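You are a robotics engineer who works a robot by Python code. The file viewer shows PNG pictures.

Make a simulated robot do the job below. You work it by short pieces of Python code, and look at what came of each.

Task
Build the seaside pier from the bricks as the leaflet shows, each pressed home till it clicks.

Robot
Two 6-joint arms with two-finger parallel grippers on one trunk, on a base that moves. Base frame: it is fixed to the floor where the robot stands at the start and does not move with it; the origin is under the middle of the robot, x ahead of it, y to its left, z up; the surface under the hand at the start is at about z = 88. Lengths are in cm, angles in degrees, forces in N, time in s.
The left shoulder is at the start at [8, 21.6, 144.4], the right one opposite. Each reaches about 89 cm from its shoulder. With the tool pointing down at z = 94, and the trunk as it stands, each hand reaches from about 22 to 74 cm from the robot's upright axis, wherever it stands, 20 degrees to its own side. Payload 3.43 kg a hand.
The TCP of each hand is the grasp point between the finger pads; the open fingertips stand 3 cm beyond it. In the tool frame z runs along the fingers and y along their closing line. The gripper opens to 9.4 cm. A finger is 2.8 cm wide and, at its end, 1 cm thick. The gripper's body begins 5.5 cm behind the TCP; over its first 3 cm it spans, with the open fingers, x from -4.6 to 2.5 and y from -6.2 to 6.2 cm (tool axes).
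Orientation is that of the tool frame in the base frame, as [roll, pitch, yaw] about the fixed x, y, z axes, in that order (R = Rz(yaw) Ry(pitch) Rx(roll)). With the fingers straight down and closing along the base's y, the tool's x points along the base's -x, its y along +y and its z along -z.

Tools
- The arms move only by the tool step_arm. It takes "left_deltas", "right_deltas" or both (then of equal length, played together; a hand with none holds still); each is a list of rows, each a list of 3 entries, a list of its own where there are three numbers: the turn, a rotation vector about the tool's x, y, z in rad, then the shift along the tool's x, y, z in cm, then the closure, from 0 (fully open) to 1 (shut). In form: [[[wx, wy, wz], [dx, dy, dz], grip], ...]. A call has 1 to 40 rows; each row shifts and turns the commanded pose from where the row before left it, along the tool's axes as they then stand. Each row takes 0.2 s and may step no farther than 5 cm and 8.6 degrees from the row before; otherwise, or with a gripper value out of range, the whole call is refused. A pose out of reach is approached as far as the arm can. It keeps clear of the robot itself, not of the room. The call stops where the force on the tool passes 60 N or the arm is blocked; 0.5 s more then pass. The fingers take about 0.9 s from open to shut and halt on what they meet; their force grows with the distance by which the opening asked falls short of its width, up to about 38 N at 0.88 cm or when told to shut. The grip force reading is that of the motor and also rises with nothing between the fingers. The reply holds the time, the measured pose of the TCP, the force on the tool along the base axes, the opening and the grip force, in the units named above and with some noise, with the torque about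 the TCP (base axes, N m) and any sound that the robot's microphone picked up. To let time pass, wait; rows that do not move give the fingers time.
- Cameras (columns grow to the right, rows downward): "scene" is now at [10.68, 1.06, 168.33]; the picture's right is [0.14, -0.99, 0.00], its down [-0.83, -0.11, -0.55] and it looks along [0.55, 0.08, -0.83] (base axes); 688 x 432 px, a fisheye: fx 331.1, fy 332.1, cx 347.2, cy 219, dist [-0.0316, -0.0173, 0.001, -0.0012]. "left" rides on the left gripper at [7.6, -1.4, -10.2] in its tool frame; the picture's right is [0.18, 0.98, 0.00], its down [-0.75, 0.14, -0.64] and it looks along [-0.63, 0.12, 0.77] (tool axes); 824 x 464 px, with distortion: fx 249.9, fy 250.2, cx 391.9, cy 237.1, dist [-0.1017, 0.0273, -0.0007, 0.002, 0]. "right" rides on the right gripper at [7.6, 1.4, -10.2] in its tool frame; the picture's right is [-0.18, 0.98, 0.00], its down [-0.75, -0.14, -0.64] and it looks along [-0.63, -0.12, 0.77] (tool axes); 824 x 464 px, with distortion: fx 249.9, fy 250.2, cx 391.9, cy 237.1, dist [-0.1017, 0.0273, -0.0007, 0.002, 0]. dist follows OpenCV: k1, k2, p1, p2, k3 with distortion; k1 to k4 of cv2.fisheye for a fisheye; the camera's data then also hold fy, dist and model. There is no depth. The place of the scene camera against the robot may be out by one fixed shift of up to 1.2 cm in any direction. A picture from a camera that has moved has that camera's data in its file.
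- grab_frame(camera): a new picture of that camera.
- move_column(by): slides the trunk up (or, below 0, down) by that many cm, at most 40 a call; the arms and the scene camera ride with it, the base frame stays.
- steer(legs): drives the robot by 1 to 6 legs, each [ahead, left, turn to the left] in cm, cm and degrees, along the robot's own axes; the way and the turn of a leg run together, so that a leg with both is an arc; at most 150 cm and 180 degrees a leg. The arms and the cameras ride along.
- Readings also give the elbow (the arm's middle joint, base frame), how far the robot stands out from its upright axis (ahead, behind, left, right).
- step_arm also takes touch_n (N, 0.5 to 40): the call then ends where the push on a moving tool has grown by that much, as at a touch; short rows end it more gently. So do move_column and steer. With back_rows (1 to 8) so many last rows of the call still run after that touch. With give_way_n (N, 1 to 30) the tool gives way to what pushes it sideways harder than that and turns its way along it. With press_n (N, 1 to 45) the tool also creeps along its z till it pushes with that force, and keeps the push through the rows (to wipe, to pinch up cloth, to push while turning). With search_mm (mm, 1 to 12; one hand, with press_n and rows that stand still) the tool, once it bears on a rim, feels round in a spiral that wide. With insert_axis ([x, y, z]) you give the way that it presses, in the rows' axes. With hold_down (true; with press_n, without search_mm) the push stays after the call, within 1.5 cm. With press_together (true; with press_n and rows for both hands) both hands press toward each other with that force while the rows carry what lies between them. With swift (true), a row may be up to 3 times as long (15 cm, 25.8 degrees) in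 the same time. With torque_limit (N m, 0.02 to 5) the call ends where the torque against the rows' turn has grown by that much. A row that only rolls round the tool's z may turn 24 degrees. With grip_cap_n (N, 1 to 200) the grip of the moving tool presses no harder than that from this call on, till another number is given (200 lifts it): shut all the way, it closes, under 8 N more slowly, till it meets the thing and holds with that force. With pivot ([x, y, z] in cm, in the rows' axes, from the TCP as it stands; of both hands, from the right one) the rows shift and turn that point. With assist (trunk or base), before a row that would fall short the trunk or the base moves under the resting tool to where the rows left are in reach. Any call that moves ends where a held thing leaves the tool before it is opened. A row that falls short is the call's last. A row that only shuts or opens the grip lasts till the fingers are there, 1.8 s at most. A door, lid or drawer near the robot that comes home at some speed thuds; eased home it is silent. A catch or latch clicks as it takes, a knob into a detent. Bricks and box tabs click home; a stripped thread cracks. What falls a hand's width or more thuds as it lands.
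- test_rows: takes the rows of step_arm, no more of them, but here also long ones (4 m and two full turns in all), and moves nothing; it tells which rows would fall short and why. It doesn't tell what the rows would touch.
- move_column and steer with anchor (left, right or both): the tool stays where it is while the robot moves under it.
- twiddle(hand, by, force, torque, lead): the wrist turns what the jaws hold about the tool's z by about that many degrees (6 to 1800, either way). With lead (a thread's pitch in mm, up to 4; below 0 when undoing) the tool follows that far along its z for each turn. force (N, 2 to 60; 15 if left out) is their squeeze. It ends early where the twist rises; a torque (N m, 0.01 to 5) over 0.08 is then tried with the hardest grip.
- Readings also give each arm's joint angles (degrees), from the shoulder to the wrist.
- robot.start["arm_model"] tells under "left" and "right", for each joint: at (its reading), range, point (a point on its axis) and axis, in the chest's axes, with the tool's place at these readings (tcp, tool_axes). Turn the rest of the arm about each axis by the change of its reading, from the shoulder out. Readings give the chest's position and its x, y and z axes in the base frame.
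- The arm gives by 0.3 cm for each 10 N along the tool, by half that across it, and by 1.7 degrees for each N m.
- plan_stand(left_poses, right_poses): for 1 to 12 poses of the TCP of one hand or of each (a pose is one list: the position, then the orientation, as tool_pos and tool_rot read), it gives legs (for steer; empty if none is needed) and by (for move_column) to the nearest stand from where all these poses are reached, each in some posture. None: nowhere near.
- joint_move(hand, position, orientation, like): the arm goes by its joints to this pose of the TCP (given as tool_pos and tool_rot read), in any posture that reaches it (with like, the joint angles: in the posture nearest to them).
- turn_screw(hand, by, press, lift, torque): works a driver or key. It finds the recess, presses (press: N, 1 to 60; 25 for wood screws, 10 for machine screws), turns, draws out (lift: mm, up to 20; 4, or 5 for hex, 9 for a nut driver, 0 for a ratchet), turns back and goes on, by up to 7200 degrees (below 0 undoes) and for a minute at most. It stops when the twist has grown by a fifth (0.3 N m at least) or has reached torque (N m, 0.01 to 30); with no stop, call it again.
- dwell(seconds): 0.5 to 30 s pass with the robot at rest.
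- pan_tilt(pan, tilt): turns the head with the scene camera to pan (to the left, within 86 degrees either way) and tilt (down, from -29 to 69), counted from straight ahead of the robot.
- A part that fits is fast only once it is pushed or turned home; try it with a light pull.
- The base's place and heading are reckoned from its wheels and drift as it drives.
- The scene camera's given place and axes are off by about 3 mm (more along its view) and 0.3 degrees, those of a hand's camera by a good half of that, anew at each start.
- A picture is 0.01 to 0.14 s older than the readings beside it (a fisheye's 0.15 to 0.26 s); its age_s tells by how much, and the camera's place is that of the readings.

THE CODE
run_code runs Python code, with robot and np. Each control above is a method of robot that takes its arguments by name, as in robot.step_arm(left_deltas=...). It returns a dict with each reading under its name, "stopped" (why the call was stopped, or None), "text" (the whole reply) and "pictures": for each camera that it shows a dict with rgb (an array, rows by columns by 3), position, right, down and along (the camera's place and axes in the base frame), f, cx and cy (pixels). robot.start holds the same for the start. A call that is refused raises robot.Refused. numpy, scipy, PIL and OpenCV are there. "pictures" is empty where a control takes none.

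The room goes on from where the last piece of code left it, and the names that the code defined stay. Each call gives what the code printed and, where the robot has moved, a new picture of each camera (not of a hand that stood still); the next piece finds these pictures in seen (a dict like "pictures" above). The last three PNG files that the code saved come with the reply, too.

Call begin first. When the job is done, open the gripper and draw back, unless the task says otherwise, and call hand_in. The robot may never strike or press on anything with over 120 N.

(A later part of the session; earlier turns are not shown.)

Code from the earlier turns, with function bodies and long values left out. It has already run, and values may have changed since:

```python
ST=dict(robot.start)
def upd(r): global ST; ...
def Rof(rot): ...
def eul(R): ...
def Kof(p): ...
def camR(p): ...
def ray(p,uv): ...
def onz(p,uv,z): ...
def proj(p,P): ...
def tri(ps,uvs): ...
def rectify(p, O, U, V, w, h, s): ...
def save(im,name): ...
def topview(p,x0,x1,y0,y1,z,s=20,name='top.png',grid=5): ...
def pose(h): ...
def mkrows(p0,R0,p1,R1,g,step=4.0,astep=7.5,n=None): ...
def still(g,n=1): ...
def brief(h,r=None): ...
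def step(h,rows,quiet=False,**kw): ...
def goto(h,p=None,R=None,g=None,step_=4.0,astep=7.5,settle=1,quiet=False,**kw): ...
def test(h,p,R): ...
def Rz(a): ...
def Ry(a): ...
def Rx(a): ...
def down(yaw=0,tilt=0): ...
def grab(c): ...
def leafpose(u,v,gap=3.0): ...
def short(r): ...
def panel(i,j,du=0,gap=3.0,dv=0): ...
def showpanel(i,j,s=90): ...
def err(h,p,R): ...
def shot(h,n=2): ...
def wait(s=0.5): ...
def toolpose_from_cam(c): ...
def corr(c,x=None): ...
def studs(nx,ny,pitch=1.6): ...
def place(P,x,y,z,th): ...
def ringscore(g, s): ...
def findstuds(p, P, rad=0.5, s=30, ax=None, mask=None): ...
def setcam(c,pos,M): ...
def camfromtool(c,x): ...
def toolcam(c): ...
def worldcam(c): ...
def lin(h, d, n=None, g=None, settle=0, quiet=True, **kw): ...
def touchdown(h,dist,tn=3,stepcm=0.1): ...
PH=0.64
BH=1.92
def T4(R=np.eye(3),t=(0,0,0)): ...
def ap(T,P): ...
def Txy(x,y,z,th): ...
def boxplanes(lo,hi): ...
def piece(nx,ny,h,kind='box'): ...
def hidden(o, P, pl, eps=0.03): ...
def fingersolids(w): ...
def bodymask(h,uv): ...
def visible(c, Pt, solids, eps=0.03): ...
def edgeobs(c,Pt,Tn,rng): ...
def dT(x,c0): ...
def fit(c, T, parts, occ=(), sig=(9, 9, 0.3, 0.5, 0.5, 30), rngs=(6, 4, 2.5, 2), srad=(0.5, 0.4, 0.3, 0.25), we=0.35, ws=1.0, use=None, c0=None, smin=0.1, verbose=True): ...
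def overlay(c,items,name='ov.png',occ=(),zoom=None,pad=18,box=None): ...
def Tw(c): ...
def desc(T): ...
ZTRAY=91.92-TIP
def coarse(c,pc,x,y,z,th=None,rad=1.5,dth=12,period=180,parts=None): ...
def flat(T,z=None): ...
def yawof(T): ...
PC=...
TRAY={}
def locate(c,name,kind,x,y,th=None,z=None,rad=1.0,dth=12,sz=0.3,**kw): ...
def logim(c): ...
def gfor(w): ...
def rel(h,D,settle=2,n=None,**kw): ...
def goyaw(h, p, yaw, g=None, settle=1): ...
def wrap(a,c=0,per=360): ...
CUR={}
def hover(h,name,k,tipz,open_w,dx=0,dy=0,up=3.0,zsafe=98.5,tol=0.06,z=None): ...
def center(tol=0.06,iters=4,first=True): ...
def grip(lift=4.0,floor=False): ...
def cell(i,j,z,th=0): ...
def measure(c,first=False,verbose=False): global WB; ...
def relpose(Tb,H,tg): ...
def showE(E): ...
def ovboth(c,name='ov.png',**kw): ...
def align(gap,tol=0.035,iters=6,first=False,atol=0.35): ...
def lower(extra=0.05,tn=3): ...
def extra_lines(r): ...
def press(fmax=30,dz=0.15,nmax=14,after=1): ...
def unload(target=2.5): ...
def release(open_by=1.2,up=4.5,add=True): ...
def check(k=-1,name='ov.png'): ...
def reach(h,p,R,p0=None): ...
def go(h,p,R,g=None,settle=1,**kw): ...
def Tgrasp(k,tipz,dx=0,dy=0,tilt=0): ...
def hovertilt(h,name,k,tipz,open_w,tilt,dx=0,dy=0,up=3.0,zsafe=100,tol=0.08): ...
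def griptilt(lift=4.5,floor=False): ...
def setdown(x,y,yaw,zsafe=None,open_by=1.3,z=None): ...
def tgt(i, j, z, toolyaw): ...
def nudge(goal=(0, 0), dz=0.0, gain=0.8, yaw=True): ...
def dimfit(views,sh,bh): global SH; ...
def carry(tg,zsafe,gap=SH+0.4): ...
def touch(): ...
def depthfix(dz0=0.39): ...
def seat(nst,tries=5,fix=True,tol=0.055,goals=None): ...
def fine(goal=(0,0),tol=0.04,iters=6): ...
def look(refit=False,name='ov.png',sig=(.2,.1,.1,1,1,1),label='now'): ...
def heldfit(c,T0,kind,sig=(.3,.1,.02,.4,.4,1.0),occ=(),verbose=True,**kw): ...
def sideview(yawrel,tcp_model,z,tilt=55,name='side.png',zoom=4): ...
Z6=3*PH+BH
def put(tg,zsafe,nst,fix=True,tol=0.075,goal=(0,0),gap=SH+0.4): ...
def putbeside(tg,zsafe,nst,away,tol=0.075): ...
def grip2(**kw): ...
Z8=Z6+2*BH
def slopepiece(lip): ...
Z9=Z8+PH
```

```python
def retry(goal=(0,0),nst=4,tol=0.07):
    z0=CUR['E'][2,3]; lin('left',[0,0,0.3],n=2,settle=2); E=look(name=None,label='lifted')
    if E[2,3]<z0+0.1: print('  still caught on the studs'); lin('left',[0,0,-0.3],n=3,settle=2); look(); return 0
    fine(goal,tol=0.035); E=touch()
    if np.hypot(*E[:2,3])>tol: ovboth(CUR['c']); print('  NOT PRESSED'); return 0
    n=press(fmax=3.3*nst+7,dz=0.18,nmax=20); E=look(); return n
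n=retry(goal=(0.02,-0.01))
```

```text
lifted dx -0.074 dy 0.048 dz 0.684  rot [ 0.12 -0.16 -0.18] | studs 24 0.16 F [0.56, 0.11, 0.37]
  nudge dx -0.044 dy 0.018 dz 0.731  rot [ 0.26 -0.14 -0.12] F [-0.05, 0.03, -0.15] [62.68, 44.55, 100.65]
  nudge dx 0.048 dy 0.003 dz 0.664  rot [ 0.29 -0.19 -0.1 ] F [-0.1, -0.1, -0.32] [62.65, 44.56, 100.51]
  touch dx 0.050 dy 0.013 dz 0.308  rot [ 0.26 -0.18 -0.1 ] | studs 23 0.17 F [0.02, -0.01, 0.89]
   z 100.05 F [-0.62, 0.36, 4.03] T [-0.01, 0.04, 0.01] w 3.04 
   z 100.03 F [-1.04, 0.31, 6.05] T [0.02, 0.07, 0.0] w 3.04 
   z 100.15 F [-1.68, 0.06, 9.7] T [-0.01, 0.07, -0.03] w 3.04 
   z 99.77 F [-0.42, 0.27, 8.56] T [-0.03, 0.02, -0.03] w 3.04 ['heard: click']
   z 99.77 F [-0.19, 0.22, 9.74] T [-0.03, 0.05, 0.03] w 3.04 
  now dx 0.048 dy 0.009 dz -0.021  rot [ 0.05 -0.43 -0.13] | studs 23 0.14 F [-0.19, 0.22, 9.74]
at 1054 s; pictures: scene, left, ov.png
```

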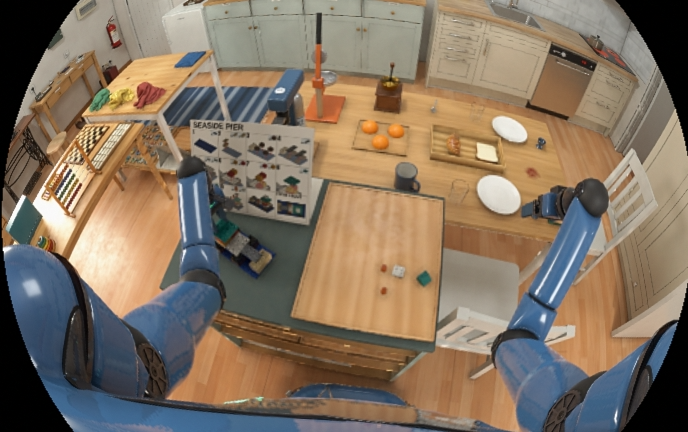

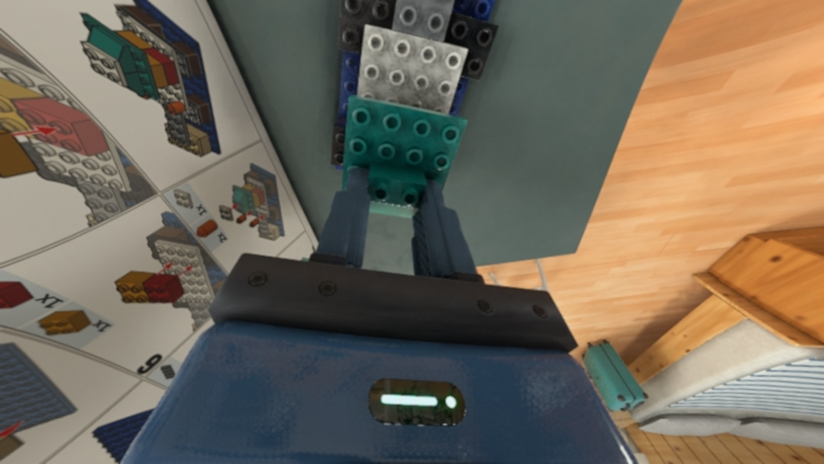

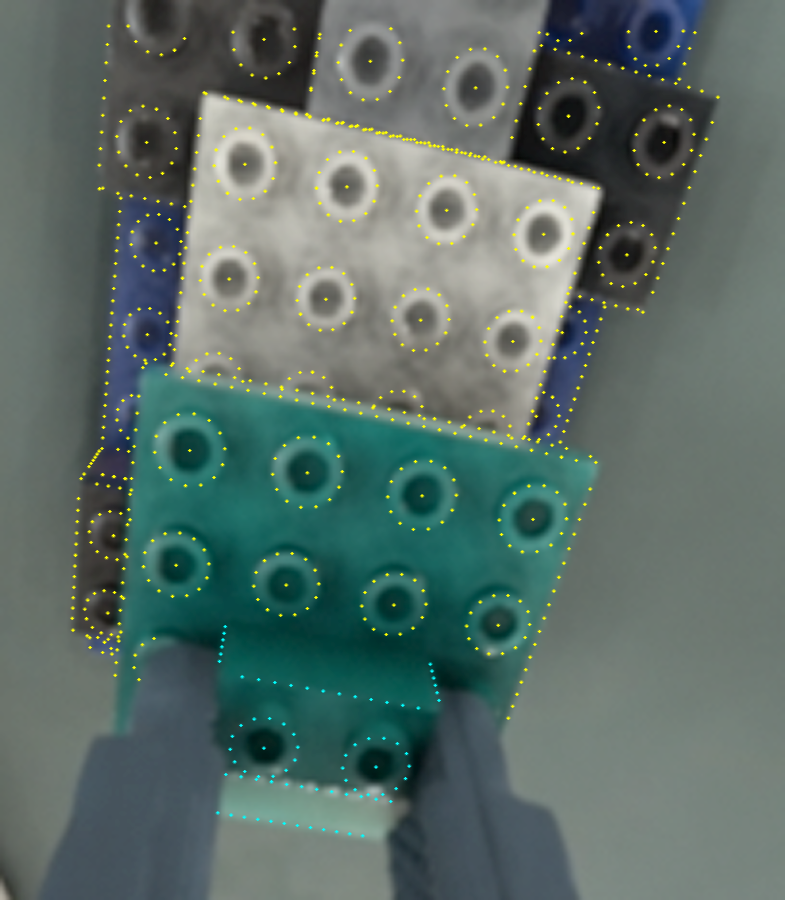

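```python
release(up=5)
goyaw('left',[62,5,104],45,settle=0)
r=upd(robot.move_column(by=-4)); print(ST['left_tool_pos'],ST['right_tool_pos'],ST['right_elbow'])
hover('left','slope2',180,0.72,4.4,zsafe=98)
H=grip2()
```

```text
unloaded [-1.5, -0.06, 2.41] [62.54, 44.64, 99.77]
  opened 4.41 [-0.06, 0.1, 0.58] [] []
[] []
  check dx 0.021 dy -0.001 dz 0.030  rot [-0.04 -0.59  0.19] studs 2 | plate xyz [59.96 38.53 87.94] rpy [ 0.12  0.2  65.61]
[62.16, 5.21, 100.12] [63.88, -40.08, 113.88] [31.05, -28.91, 113.41]
slope2 xyz [ 57.56 -15.56  88.76] rpy [  -0.11   -0.02 -137.15] score 0.59 0.51
  center err [-0.06  0.28  0.26] [-0.11  0.02  0.35]
  center err [ 0.    0.07 -0.01] [ 0.04 -0.09 -0.18]
  center err [-0.04 -0.05 -0.  ] [ 0.06 -0.07 -0.06]
   fit dx [ 0.02 -0.12 -0.11 -0.1  -0.28  0.76] studs 2 (0.30 px) edges 94 (0.31 px)
  before shut xyz [0.03 0.11 3.8 ] rpy [179.9    0.28  -0.76]
left t 1073.4 pos [57.68, -15.71, 92.41] rot [179.9, -0.1, -137.4] F [-0.7, 0.0, 0.1] T [0.02, -0.01, -0.03] w 3.03 gf 38.1 | stop: None
   >> left joints allow a turn about the tool's z of: [250.0, -80.0]
  meanF [-0.18, -0.29, -0.11]
   fit dx [ 0.01  0.01 -0.02  0.07  0.24  0.44] studs 2 (0.26 px) edges 52 (0.51 px)
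  held xyz [ 0.03 -0.02  3.61] rpy [-179.93   -0.24   -0.44] w 3.03 gf 37.9 z prior 3.59
   fit dx [-0.03 -0.01 -0.01  0.02  0.13  0.02] studs 2 (0.41 px) edges 52 (0.39 px)
  used xyz [-0.01 -0.01  3.69] rpy [-179.91   -0.38   -0.46]
at 1075 s; pictures: scene, right, left, ov.png, held.png
```

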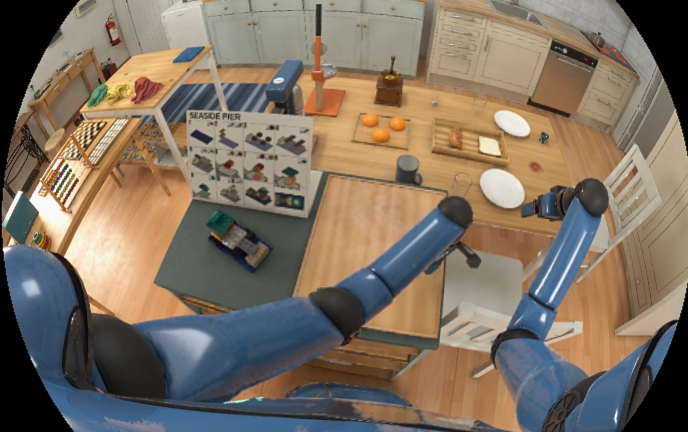

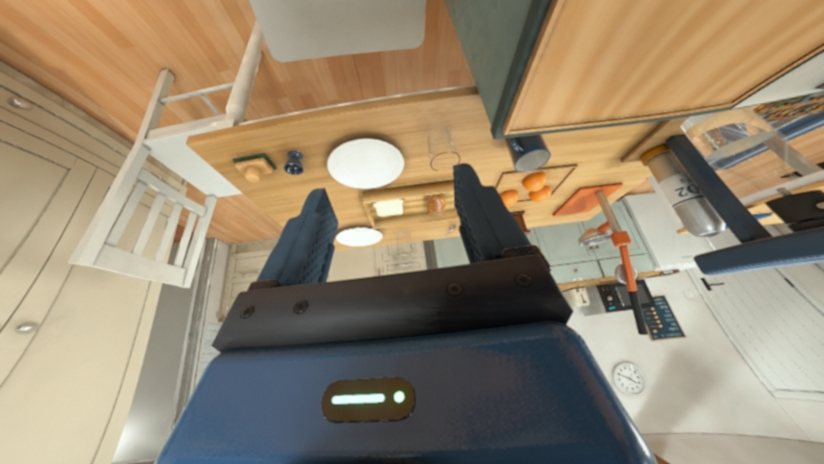

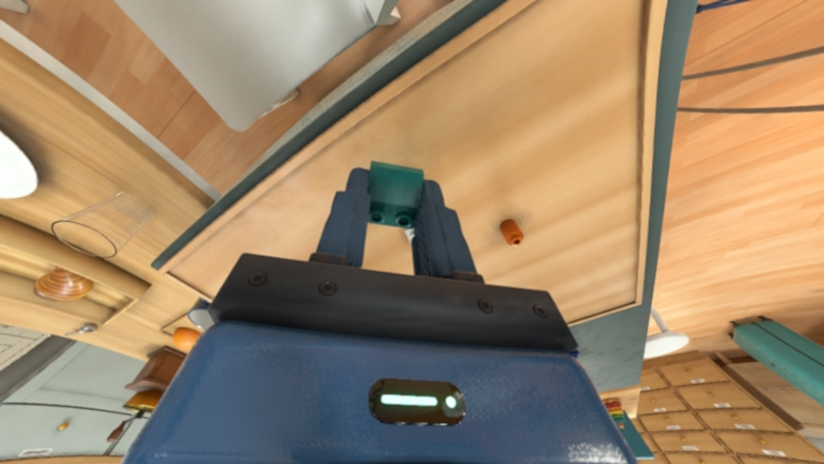

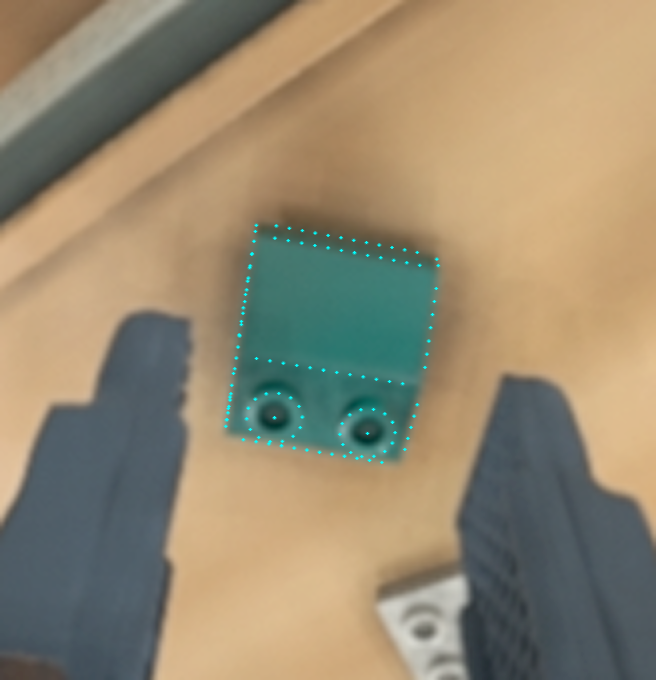

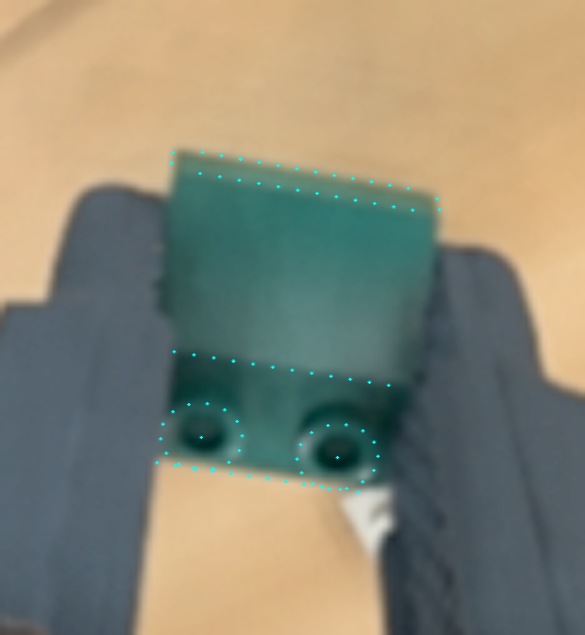

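```python
r=upd(robot.move_column(by=4))
goyaw('left',[61,8,104.5],55,settle=0)
n=putbeside(cell(7.5,2.5,Z9,180),104.5,4,(-1,0))
```

```text
held xyz [ 0.1  -0.03  3.69] rpy [-179.9    -0.35   -0.66]
  plate xyz [59.82 38.62 88.04] rpy [ 0.27  0.42 65.65] moved [-0.13  0.09] studs 31 0.16 edges 577 0.39
  align dx -0.042 dy 0.098 dz 0.833  rot [ 0.32 -0.39  0.09] | studs 32 0.16 edges 537 0.45
  align dx 0.041 dy -0.062 dz 0.753  rot [-0.07  0.11  0.12] | studs 30 0.17 edges 512 0.42
  align dx 0.027 dy -0.039 dz 0.871  rot [-0.    0.18  0.14] | studs 32 0.18 edges 507 0.46
  now dx 0.327 dy -0.039 dz 0.870  rot [-0.01  0.19  0.15] | studs 32 0.19 F [0.22, -0.2, 0.06]
  nudge dx 0.069 dy 0.047 dz 0.696  rot [0.04 0.01 0.08] F [-0.02, 0.12, 0.12] [61.41, 41.53, 100.75]
  nudge dx 0.090 dy 0.046 dz 0.670  rot [-0.05  0.01  0.11] F [0.34, 0.17, 0.06] [61.4, 41.52, 100.74]
  nudge dx -0.005 dy 0.006 dz 0.709  rot [-0.08  0.12  0.13] F [-0.49, -0.06, 0.34] [61.35, 41.73, 100.68]
  touch dx 0.022 dy 0.006 dz 0.258  rot [-0.17  0.19  0.31] | studs 31 0.24 F [-0.3, -0.52, 1.3]
  depth-fixed dx 0.097 dy 0.015 dz 0.410  rot [-0.17  0.19  0.31]
  NOT PRESSED
at 1092 s; pictures: scene, right, left, ov.png
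```

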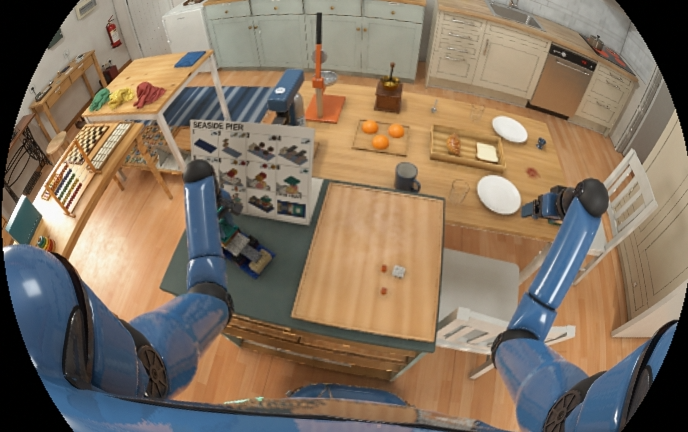

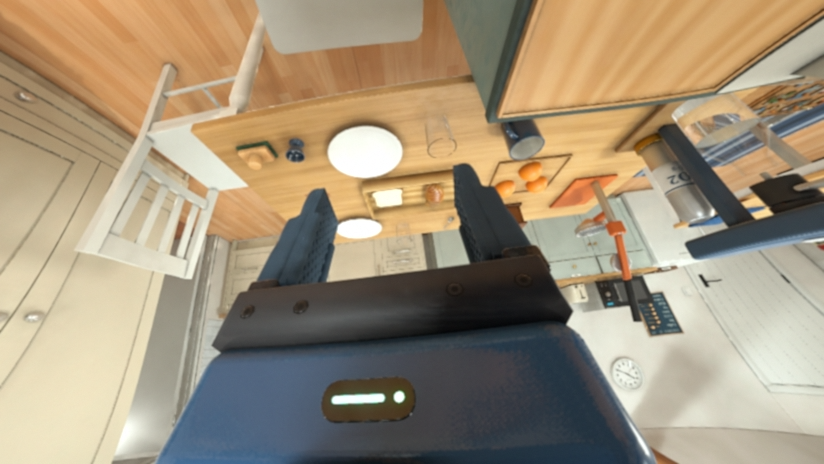

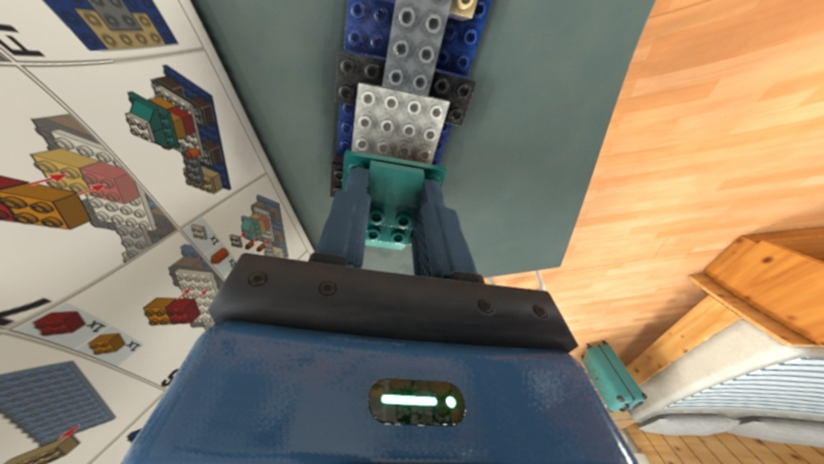

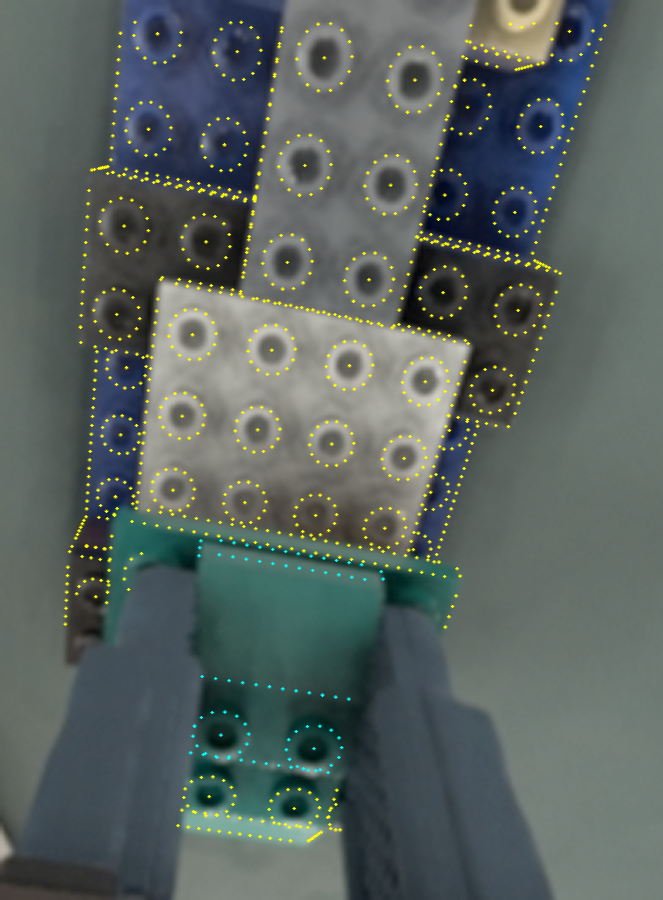

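```python
n=press(fmax=16,dz=0.18,nmax=10); E=look()
```

```text
z 100.17 F [-0.79, 0.05, 4.03] T [-0.02, 0.02, 0.04] w 3.03 
   z 100.16 F [-0.78, 0.09, 6.03] T [0.01, 0.05, 0.06] w 3.03 
   z 100.25 F [-1.44, 0.09, 9.25] T [-0.03, 0.08, 0.03] w 3.03 
   z 99.98 F [-1.53, 0.68, 8.15] T [0.0, 0.11, 0.04] w 3.03 
   z 99.90 F [-1.26, 0.55, 10.32] T [-0.03, 0.06, 0.0] w 3.03 ['heard: click']
   z 99.90 F [-0.04, 0.73, 13.42] T [-0.04, 0.1, 0.02] w 3.03 
  now dx 0.097 dy 0.015 dz 0.069  rot [-0.03  0.3   0.31] | studs 28 0.16 F [-0.04, 0.73, 13.42]
at 1097 s; pictures: scene, left, ov.png
```

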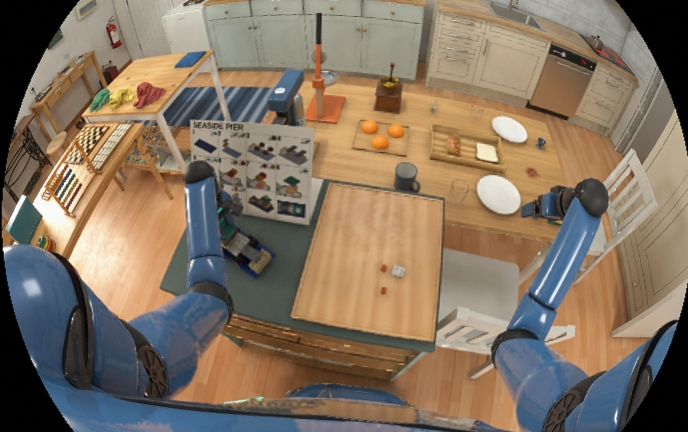

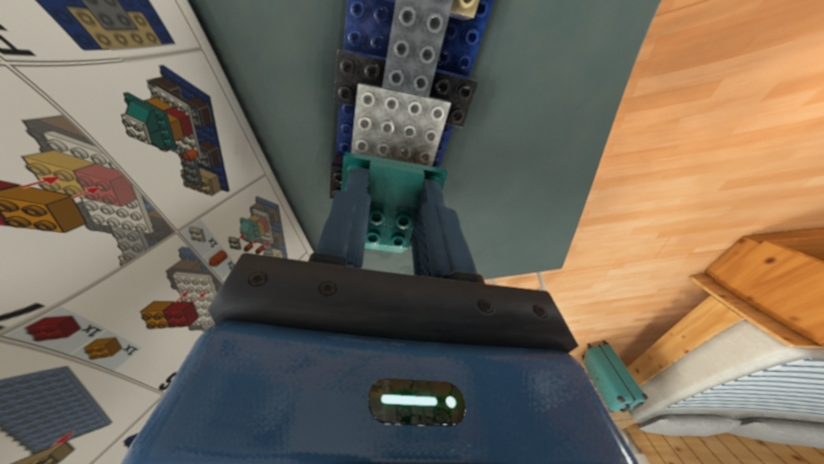

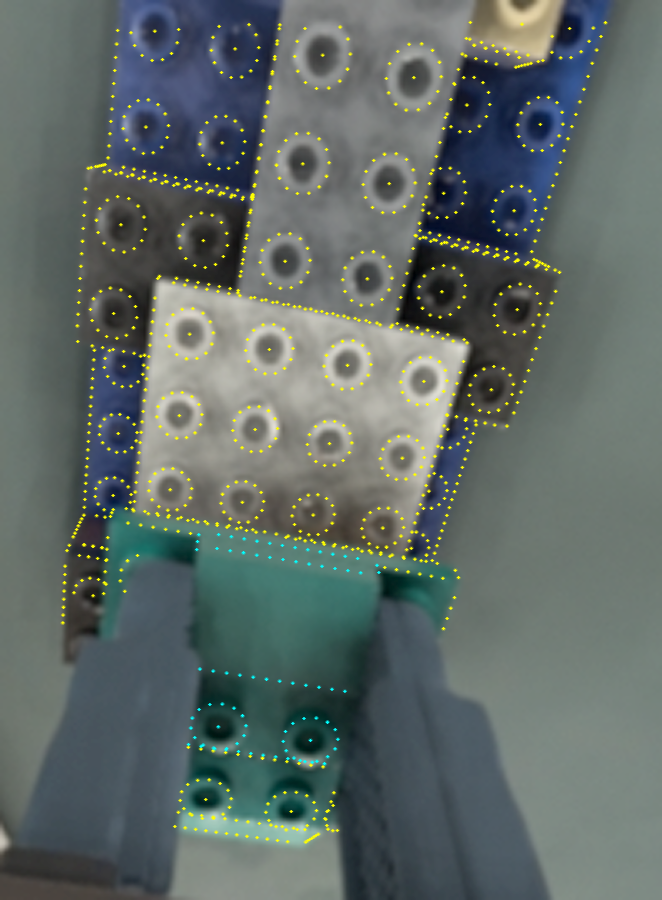

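```python
release(up=5)
goyaw('left',[58,15,103.5],20,settle=0)
HW=dict(we=0.6,ws=0.8)
TRAY['orange2']=('round',Txy(53,-4.5,ZTRAY,0))
hover('left','orange2',0,0.72,3.0,zsafe=98.5,tol=0.05)
H=grip2()
```

```text
unloaded [-0.4, 0.17, 2.7] [61.41, 41.69, 99.91]
  opened 4.36 [0.21, 0.0, -0.25] [] []
[] []
  check dx 0.009 dy 0.017 dz 0.041  rot [ 0.3  -0.02 -0.09] studs 2 | plate xyz [59.93 38.54 87.98] rpy [ 0.21  0.18 65.54]
orange2 xyz [52.76 -4.56 88.87] rpy [-0.02 -0.04  0.  ] score 0.35 0.49
  center err [0.31 0.05 0.16] [ 0.02  0.06 -0.2 ]
  center err [ 0.05 -0.04 -0.12] [ 0.   -0.55  0.4 ]
  center err [-0.02 -0.02 -0.04] [ 0.02 -0.05 -0.2 ]
   fit dx [ 0.03 -0.04 -0.04 -0.12  0.07  0.  ] studs 1 (0.05 px) edges 34 (0.52 px)
  before shut xyz [-0.03 -0.04  3.74] rpy [ 179.88   -0.07 -180.  ]
left t 1114.8 pos [52.8, -4.43, 92.63] rot [-180.0, 0.0, 179.9] F [-0.2, -0.2, 0.0] T [0.0, -0.02, 0.0] w 1.44 gf 37.7 | stop: None
   >> left joints allow a turn about the tool's z of: [200.0, -130.0]
  meanF [-0.27, -0.38, -0.52]
   fit dx [-0.02 -0.03 -0.   -0.07 -0.06 -0.  ] studs 0 (-1.00 px) edges 18 (0.34 px)
  held xyz [-0.01 -0.03  3.65] rpy [179.93   0.06 180.  ] w 1.44 gf 38.1 z prior 3.65
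   fit dx [ 0.02  0.   -0.   -0.05 -0.03 -0.  ] studs 0 (-1.00 px) edges 18 (0.33 px)
  used xyz [-0.02 -0.04  3.69] rpy [179.88   0.09 180.  ]
at 1117 s; pictures: scene, left, ov.png, held.png
```

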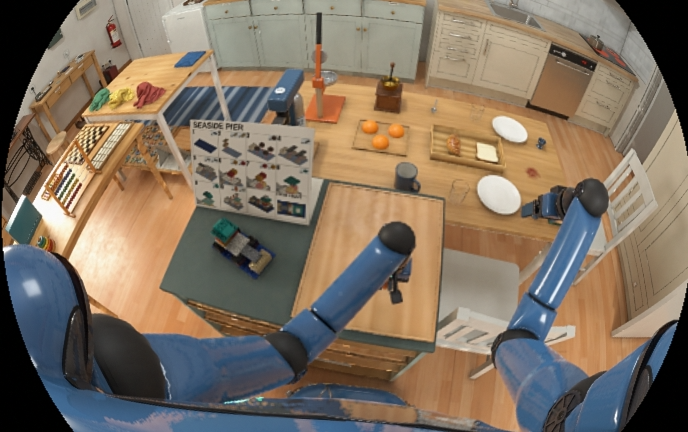

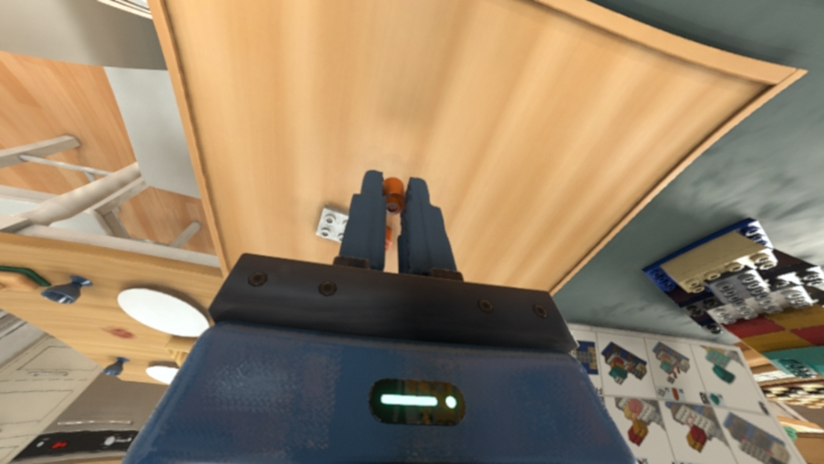

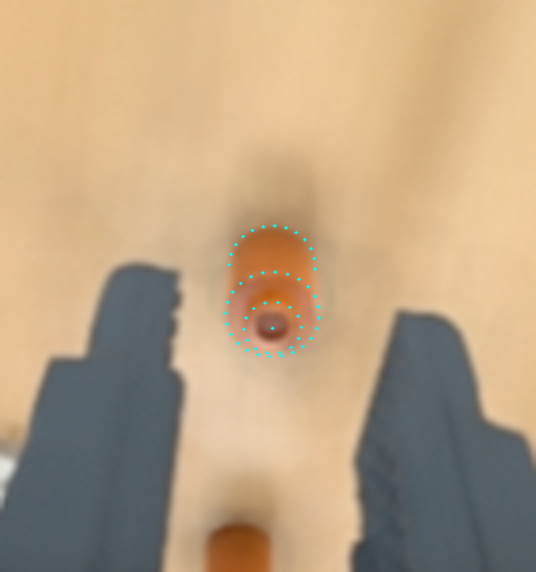

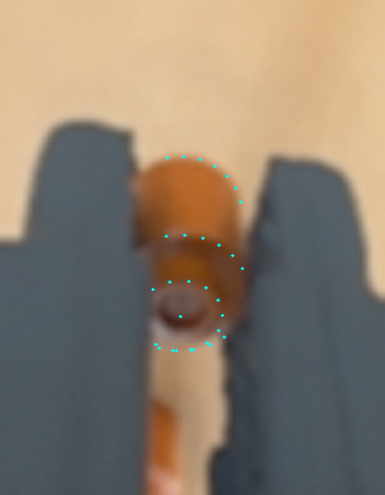

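```python
goyaw('left',[55,15,103],60,settle=0)
tg=tgt(5,4,Z6,0)
carry(tg,103.0); H=CUR['H'].copy(); H[1,3]=-0.015; CUR['H']=H; look(name=None)
fine(tol=0.035); E=touch(); ovboth(CUR['c'],zoom=6,box=(320,90,470,240))
```

```text
held xyz [-0.01 -0.03  3.69] rpy [179.87   0.07 180.  ]
  plate xyz [59.98 38.61 88.09] rpy [ 0.11  0.34 65.55] moved [0.05 0.07] studs 41 0.16 edges 675 0.34
  align dx -0.173 dy -0.026 dz 0.781  rot [ 0.13  0.39 -0.28] | studs 29 0.21 edges 510 0.33
  align dx 0.061 dy -0.017 dz 0.858  rot [ 0.03 -0.31  0.27] | studs 30 0.17 edges 490 0.32
  align dx 0.061 dy -0.015 dz 0.851  rot [ 0.01 -0.3   0.26] | studs 30 0.18 edges 488 0.32
  align dx 0.075 dy -0.040 dz 0.816  rot [ 0.01 -0.26 -0.26] | studs 30 0.16 edges 524 0.31
  now dx 0.075 dy -0.028 dz 0.817  rot [ 0.02 -0.26 -0.26] | studs 30 0.17 F [-0.07, -0.01, -0.25]
  nudge dx -0.050 dy -0.029 dz 0.725  rot [ 0.04 -0.26 -0.29] F [-0.16, -0.1, 0.02] [57.49, 38.82, 96.27]
  nudge dx 0.050 dy 0.004 dz 0.704  rot [-0.02 -0.27 -0.27] F [0.09, -0.13, 0.33] [57.34, 38.97, 96.11]
  nudge dx 0.037 dy 0.011 dz 0.705  rot [ 0.02 -0.33 -0.25] F [0.04, -0.08, -0.08] [57.33, 38.97, 96.1]
  nudge dx -0.089 dy 0.021 dz 0.655  rot [-0.04 -0.3  -0.28] F [0.14, -0.42, 0.12] [57.31, 38.86, 96.15]
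  nudge dx 0.011 dy 0.051 dz 0.737  rot [-0.01 -0.22 -0.27] F [0.21, -0.18, -0.06] [57.36, 38.99, 96.18]
  nudge dx -0.018 dy -0.015 dz 0.677  rot [ 0.01 -0.24 -0.3 ] F [0.09, -0.32, 0.15] [57.5, 38.84, 96.18]
  touch dx 0.009 dy -0.083 dz 0.410  rot [ 0.   -0.28 -0.26] | studs 28 0.15 F [0.15, 0.36, 1.44]
at 1137 s; pictures: scene, left, ov.png
```

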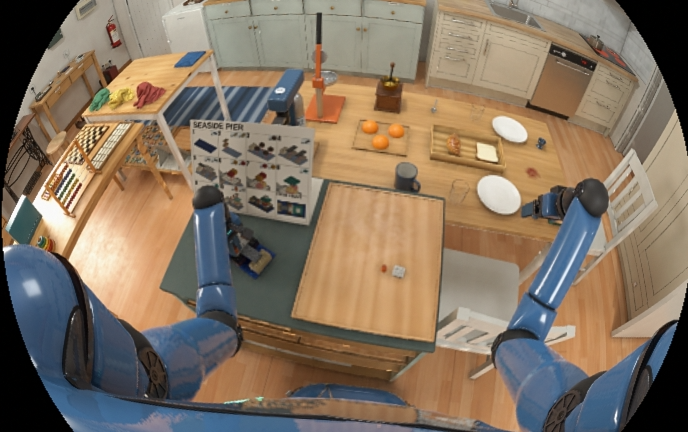

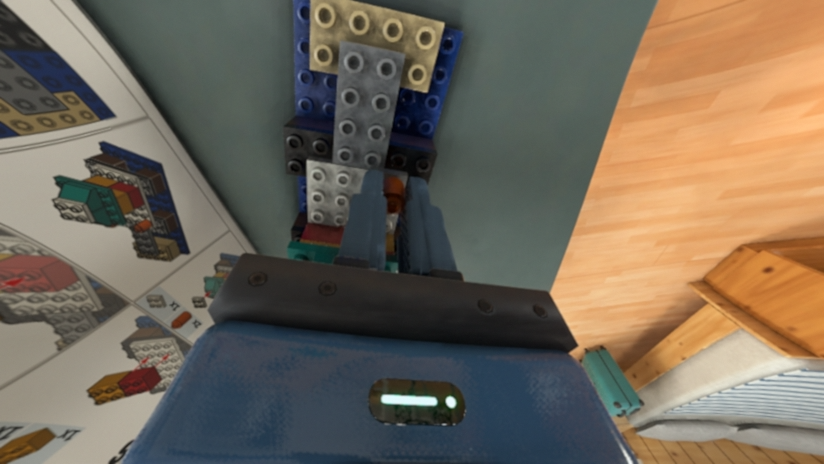

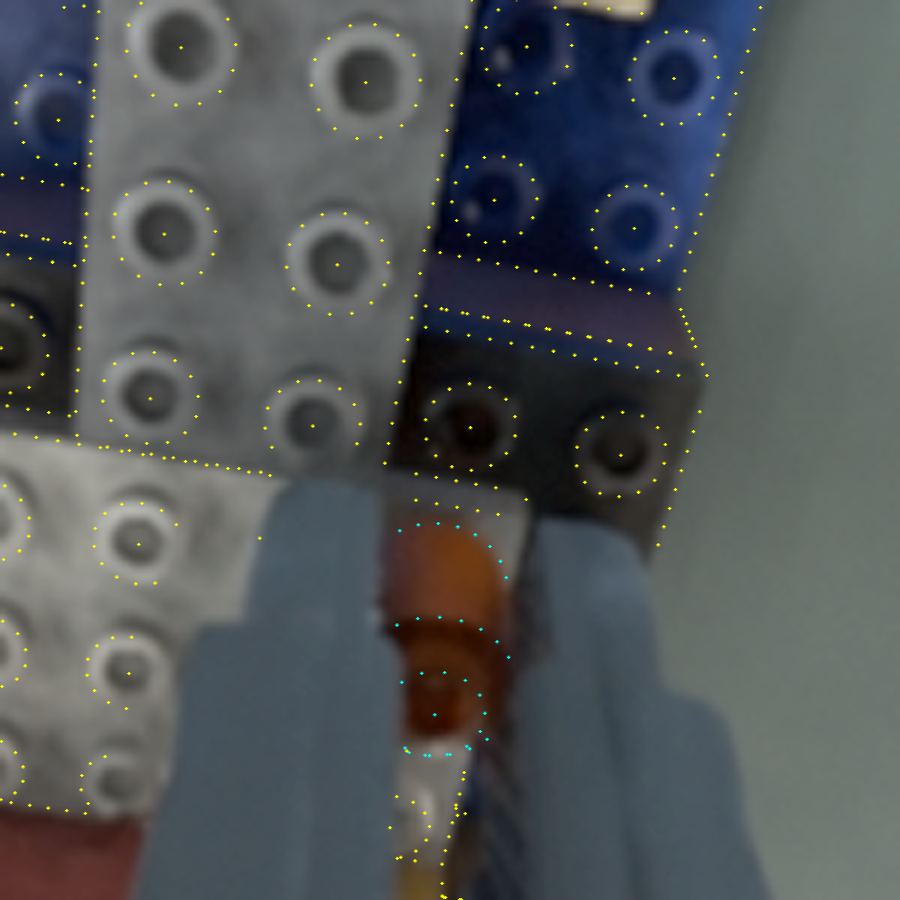

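```python
n=press(fmax=6.5,dz=0.12,nmax=8); E=look(name=None)
if not n and E[2,3]>0.33:
    unload(); look(name=None); n=retry(goal=(0,0.02),nst=1,tol=0.065)
print(n)
```

```text
z 95.90 F [0.64, 0.43, 2.55] T [0.01, -0.04, 0.02] w 1.44 
   z 95.90 F [-0.87, -0.43, 5.2] T [0.03, 0.0, 0.01] w 1.44 
   z 95.90 F [1.05, 0.52, 6.79] T [0.03, 0.01, 0.01] w 1.44 
  now dx -0.009 dy -0.069 dz 0.409  rot [-0.08 -0.52 -0.28] | studs 28 0.14 F [1.05, 0.52, 6.79]
  unloaded [-0.43, -0.11, 2.85] [57.36, 38.89, 95.9]
  now dx -0.009 dy -0.070 dz 0.413  rot [ 0.07 -0.33 -0.25] | studs 28 0.17 F [-0.43, -0.11, 2.85]
  lifted dx -0.078 dy 0.007 dz 0.585  rot [-0.02 -0.3  -0.26] | studs 28 0.16 F [0.25, -0.01, -0.23]
  nudge dx 0.009 dy -0.110 dz 0.654  rot [-0.04 -0.24 -0.26] F [-0.07, 0.29, -0.08] [57.61, 38.91, 96.19]
  nudge dx -0.024 dy 0.026 dz 0.666  rot [-0.03 -0.3  -0.29] F [-0.1, 0.17, 0.26] [57.37, 38.9, 96.26]
  touch dx 0.041 dy 0.081 dz 0.420  rot [ 0.01 -0.34 -0.25] | studs 29 0.17 F [-0.43, -0.26, 1.04]
  NOT PRESSED
0
at 1147 s; pictures: scene, ov.png
```

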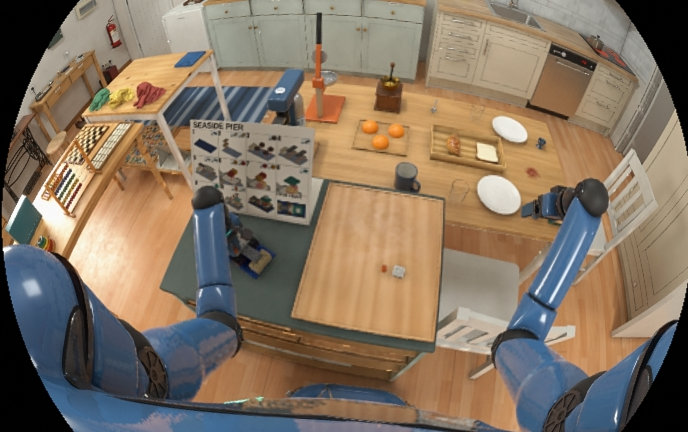

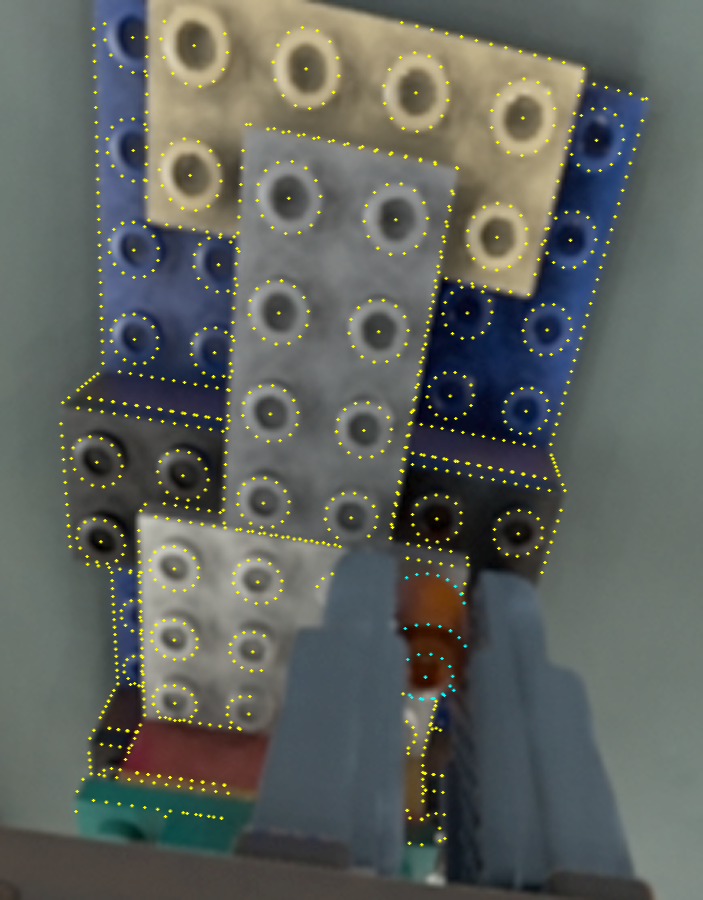

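```python
def slidein(goal=(0,0),iters=5,tol=0.045):
    for k in range(iters):
        E=CUR['E']
        if np.hypot(*(E[:2,3]-goal))<tol: break
        F=ST['left_mean force'][2]
        nudge(goal,gain=0.7,dz=float(np.clip((F-1.0)*0.03,-0.04,0.08)),yaw=False)
slidein()
if np.hypot(*CUR['E'][:2,3])<0.06: n=press(fmax=7,dz=0.12,nmax=8)
E=look(name=None)
```

```text
nudge dx -0.012 dy 0.005 dz 0.398  rot [-0.02 -0.31 -0.28] F [0.12, 0.44, 0.29] [57.42, 38.84, 95.93]
   z 95.76 F [-0.13, 0.55, 1.45] T [0.07, 0.0, 0.0] w 1.44 
   z 95.75 F [-0.09, 0.52, 2.53] T [0.01, 0.01, 0.03] w 1.44 
   z 95.62 F [-0.41, 0.66, 4.02] T [-0.03, 0.03, 0.03] w 1.44 
   z 95.71 F [-0.66, 0.16, 3.87] T [0.03, 0.03, 0.03] w 1.44 
   z 95.45 F [-0.58, 0.82, 3.81] T [-0.02, 0.0, 0.01] w 1.44 ['heard: click']
   z 95.44 F [-0.53, 0.31, 4.61] T [0.02, 0.01, 0.0] w 1.44 
  now dx 0.037 dy -0.004 dz -0.009  rot [ 0.01 -0.31 -0.32] | studs 27 0.16 F [-0.53, 0.31, 4.61]
at 1152 s; pictures: scene, left
```

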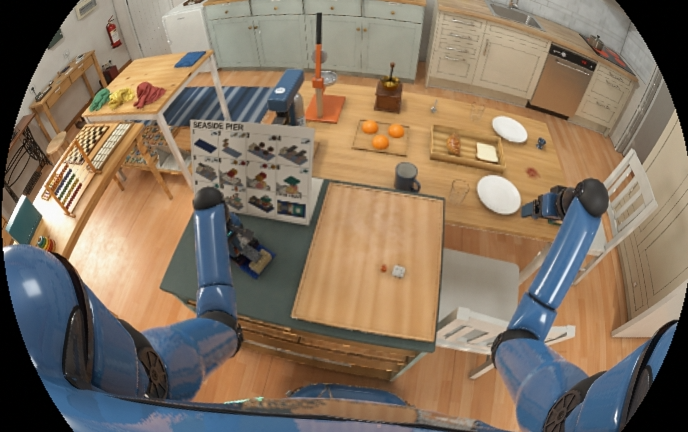

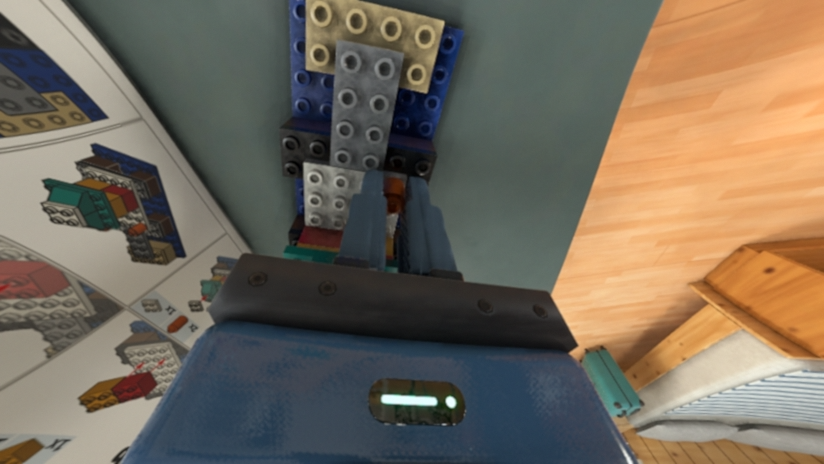

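```python
release(up=7.5)
goyaw('left',[58,15,103],-20,settle=0)
TRAY['orange1']=('round',Txy(59.5,-3.9,ZTRAY,0))
hover('left','orange1',-80,0.72,3.0,zsafe=98.5,tol=0.05)
H=grip2()
```

```text
unloaded [-0.24, 0.09, 3.1] [57.37, 38.95, 95.44]
  opened 2.82 [-0.21, 0.01, -0.07] [] []
[] []
  check dx -0.015 dy 0.018 dz -0.022  rot [0.26 0.07 0.  ] studs 1 | plate xyz [59.86 38.61 88.02] rpy [ 0.12  0.26 65.69]
orange1 xyz [59.46 -4.04 88.86] rpy [-0.05  0.   -0.  ] score 0.46 0.60
  center err [-0.11 -0.22  0.11] [ 0.11 -0.35 -0.4 ]
  center err [-0.12 -0.01  0.09] [0.1  0.27 0.1 ]
  center err [ 0.13  0.06 -0.14] [0.11 0.25 0.1 ]
  center err [-0.11  0.01 -0.02] [ 0.1  -0.23  0.1 ]
   fit dx [-0.01 -0.04 -0.16 -0.04 -0.03 -0.  ] studs 1 (1.41 px) edges 37 (0.48 px)
  before shut xyz [-0.05 -0.01  3.86] rpy [179.96   0.03 100.  ]
left t 1171.6 pos [59.57, -4.09, 92.65] rot [-179.8, -0.4, 100.1] F [0.2, -0.1, 1.4] T [0.02, 0.02, 0.03] w 1.43 gf 38.2 | stop: None
   >> left joints allow a turn about the tool's z of: [120.0, -220.0]
  meanF [0.35, 0.31, 1.1]
   fit dx [-0.08  0.11 -0.   -0.   -0.01 -0.  ] studs 0 (-1.00 px) edges 20 (0.13 px)
  held xyz [ 0.07 -0.06  3.6 ] rpy [180.     0.01 100.  ] w 1.43 gf 38.0 z prior 3.60
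   fit dx [ 0.01 -0.03 -0.   -0.   -0.03 -0.  ] studs 0 (-1.00 px) edges 19 (0.15 px)
  used xyz [ 0.04 -0.06  3.67] rpy [180.     0.04 100.  ]
at 1173 s; pictures: scene, left, ov.png, held.png
```

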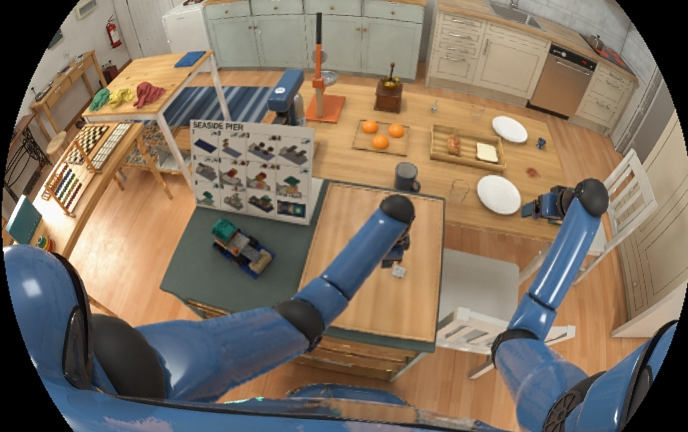

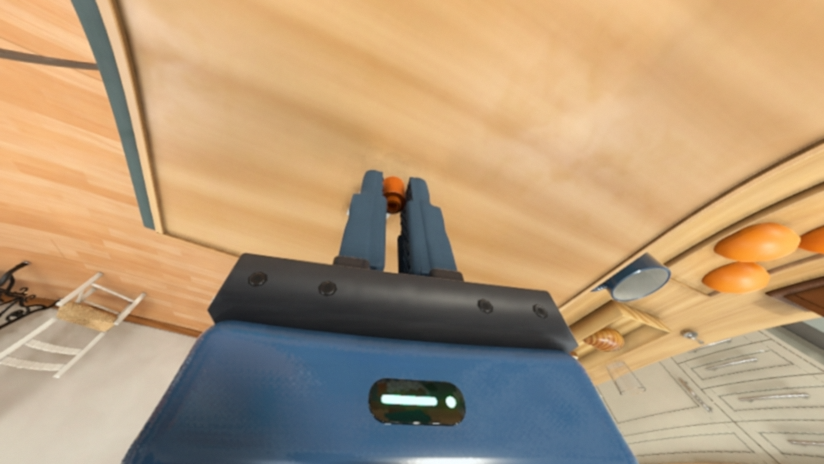

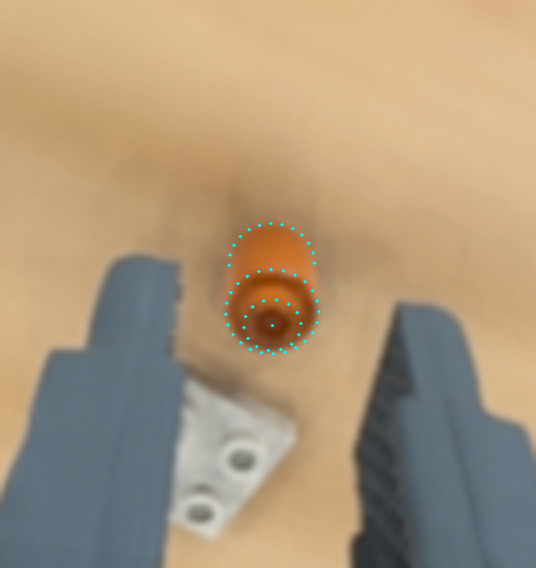

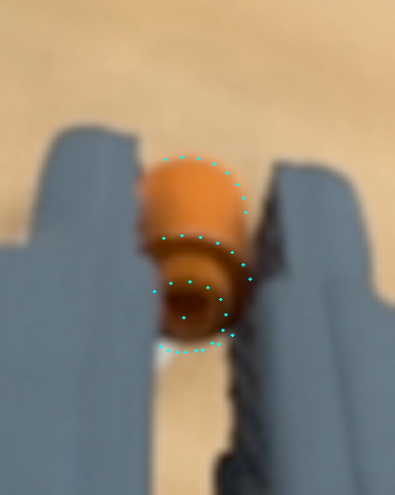

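```python
CUR['H']=T4(down(0).T,[0.03,-0.015,3.69])
goyaw('left',[57,15,103],40,settle=0)
tg=tgt(5,1,Z6,0)
carry(tg,103.0); H=CUR['H'].copy(); H[1,3]=-0.015; CUR['H']=H; look(name=None)
fine(tol=0.045); E=touch(); depthfix(0.41); slidein()
n=0
if np.hypot(*CUR['E'][:2,3])<0.06: n=press(fmax=7,dz=0.12,nmax=9)
E=look()
```

```text
held xyz [ 0.04 -0.05  3.69] rpy [179.98   0.03 180.  ]
  plate xyz [59.72 38.55 87.99] rpy [ 0.24  0.35 65.55] moved [-0.14 -0.06] studs 34 0.14 edges 784 0.39
  align dx -0.014 dy 0.060 dz 0.960  rot [ 0.04 -0.2  -0.3 ] | studs 28 0.18 edges 513 0.37
  now dx -0.014 dy 0.094 dz 0.960  rot [ 0.04 -0.21 -0.31] | studs 28 0.18 F [0.33, 0.1, -0.16]
  nudge dx 0.050 dy -0.018 dz 0.729  rot [ 0.09 -0.18 -0.3 ] F [-0.13, 0.26, 0.14] [61.77, 37.07, 96.2]
  nudge dx -0.002 dy 0.060 dz 0.698  rot [ 0.07 -0.24 -0.3 ] F [0.0, -0.05, 0.01] [61.79, 36.9, 96.11]
  nudge dx 0.017 dy 0.035 dz 0.665  rot [ 0.02 -0.3  -0.28] F [-0.09, 0.31, -0.24] [61.82, 36.9, 96.08]
  touch dx 0.036 dy 0.001 dz 0.308  rot [ 0.12 -0.2  -0.34] | studs 27 0.22 F [-0.05, -0.07, 1.18]
  depth-fixed dx -0.015 dy -0.005 dz 0.410  rot [ 0.12 -0.2  -0.34]
   z 95.79 F [0.43, 0.33, 1.69] T [0.0, -0.02, -0.04] w 1.43 
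   z 95.70 F [0.33, 0.54, 3.45] T [-0.03, 0.01, 0.0] w 1.43 
   z 95.74 F [1.17, 0.17, 3.1] T [0.03, -0.04, -0.02] w 1.43 
   z 95.49 F [-0.78, 0.2, 4.41] T [-0.01, -0.01, 0.0] w 1.43 ['heard: click']
   z 95.49 F [0.47, 0.03, 6.6] T [0.0, -0.06, 0.0] w 1.43 
  now dx -0.012 dy -0.008 dz 0.109  rot [ 0.24 -0.12  0.18] | studs 26 0.21 F [0.47, 0.03, 6.6]
at 1193 s; pictures: scene, left, ov.png
```

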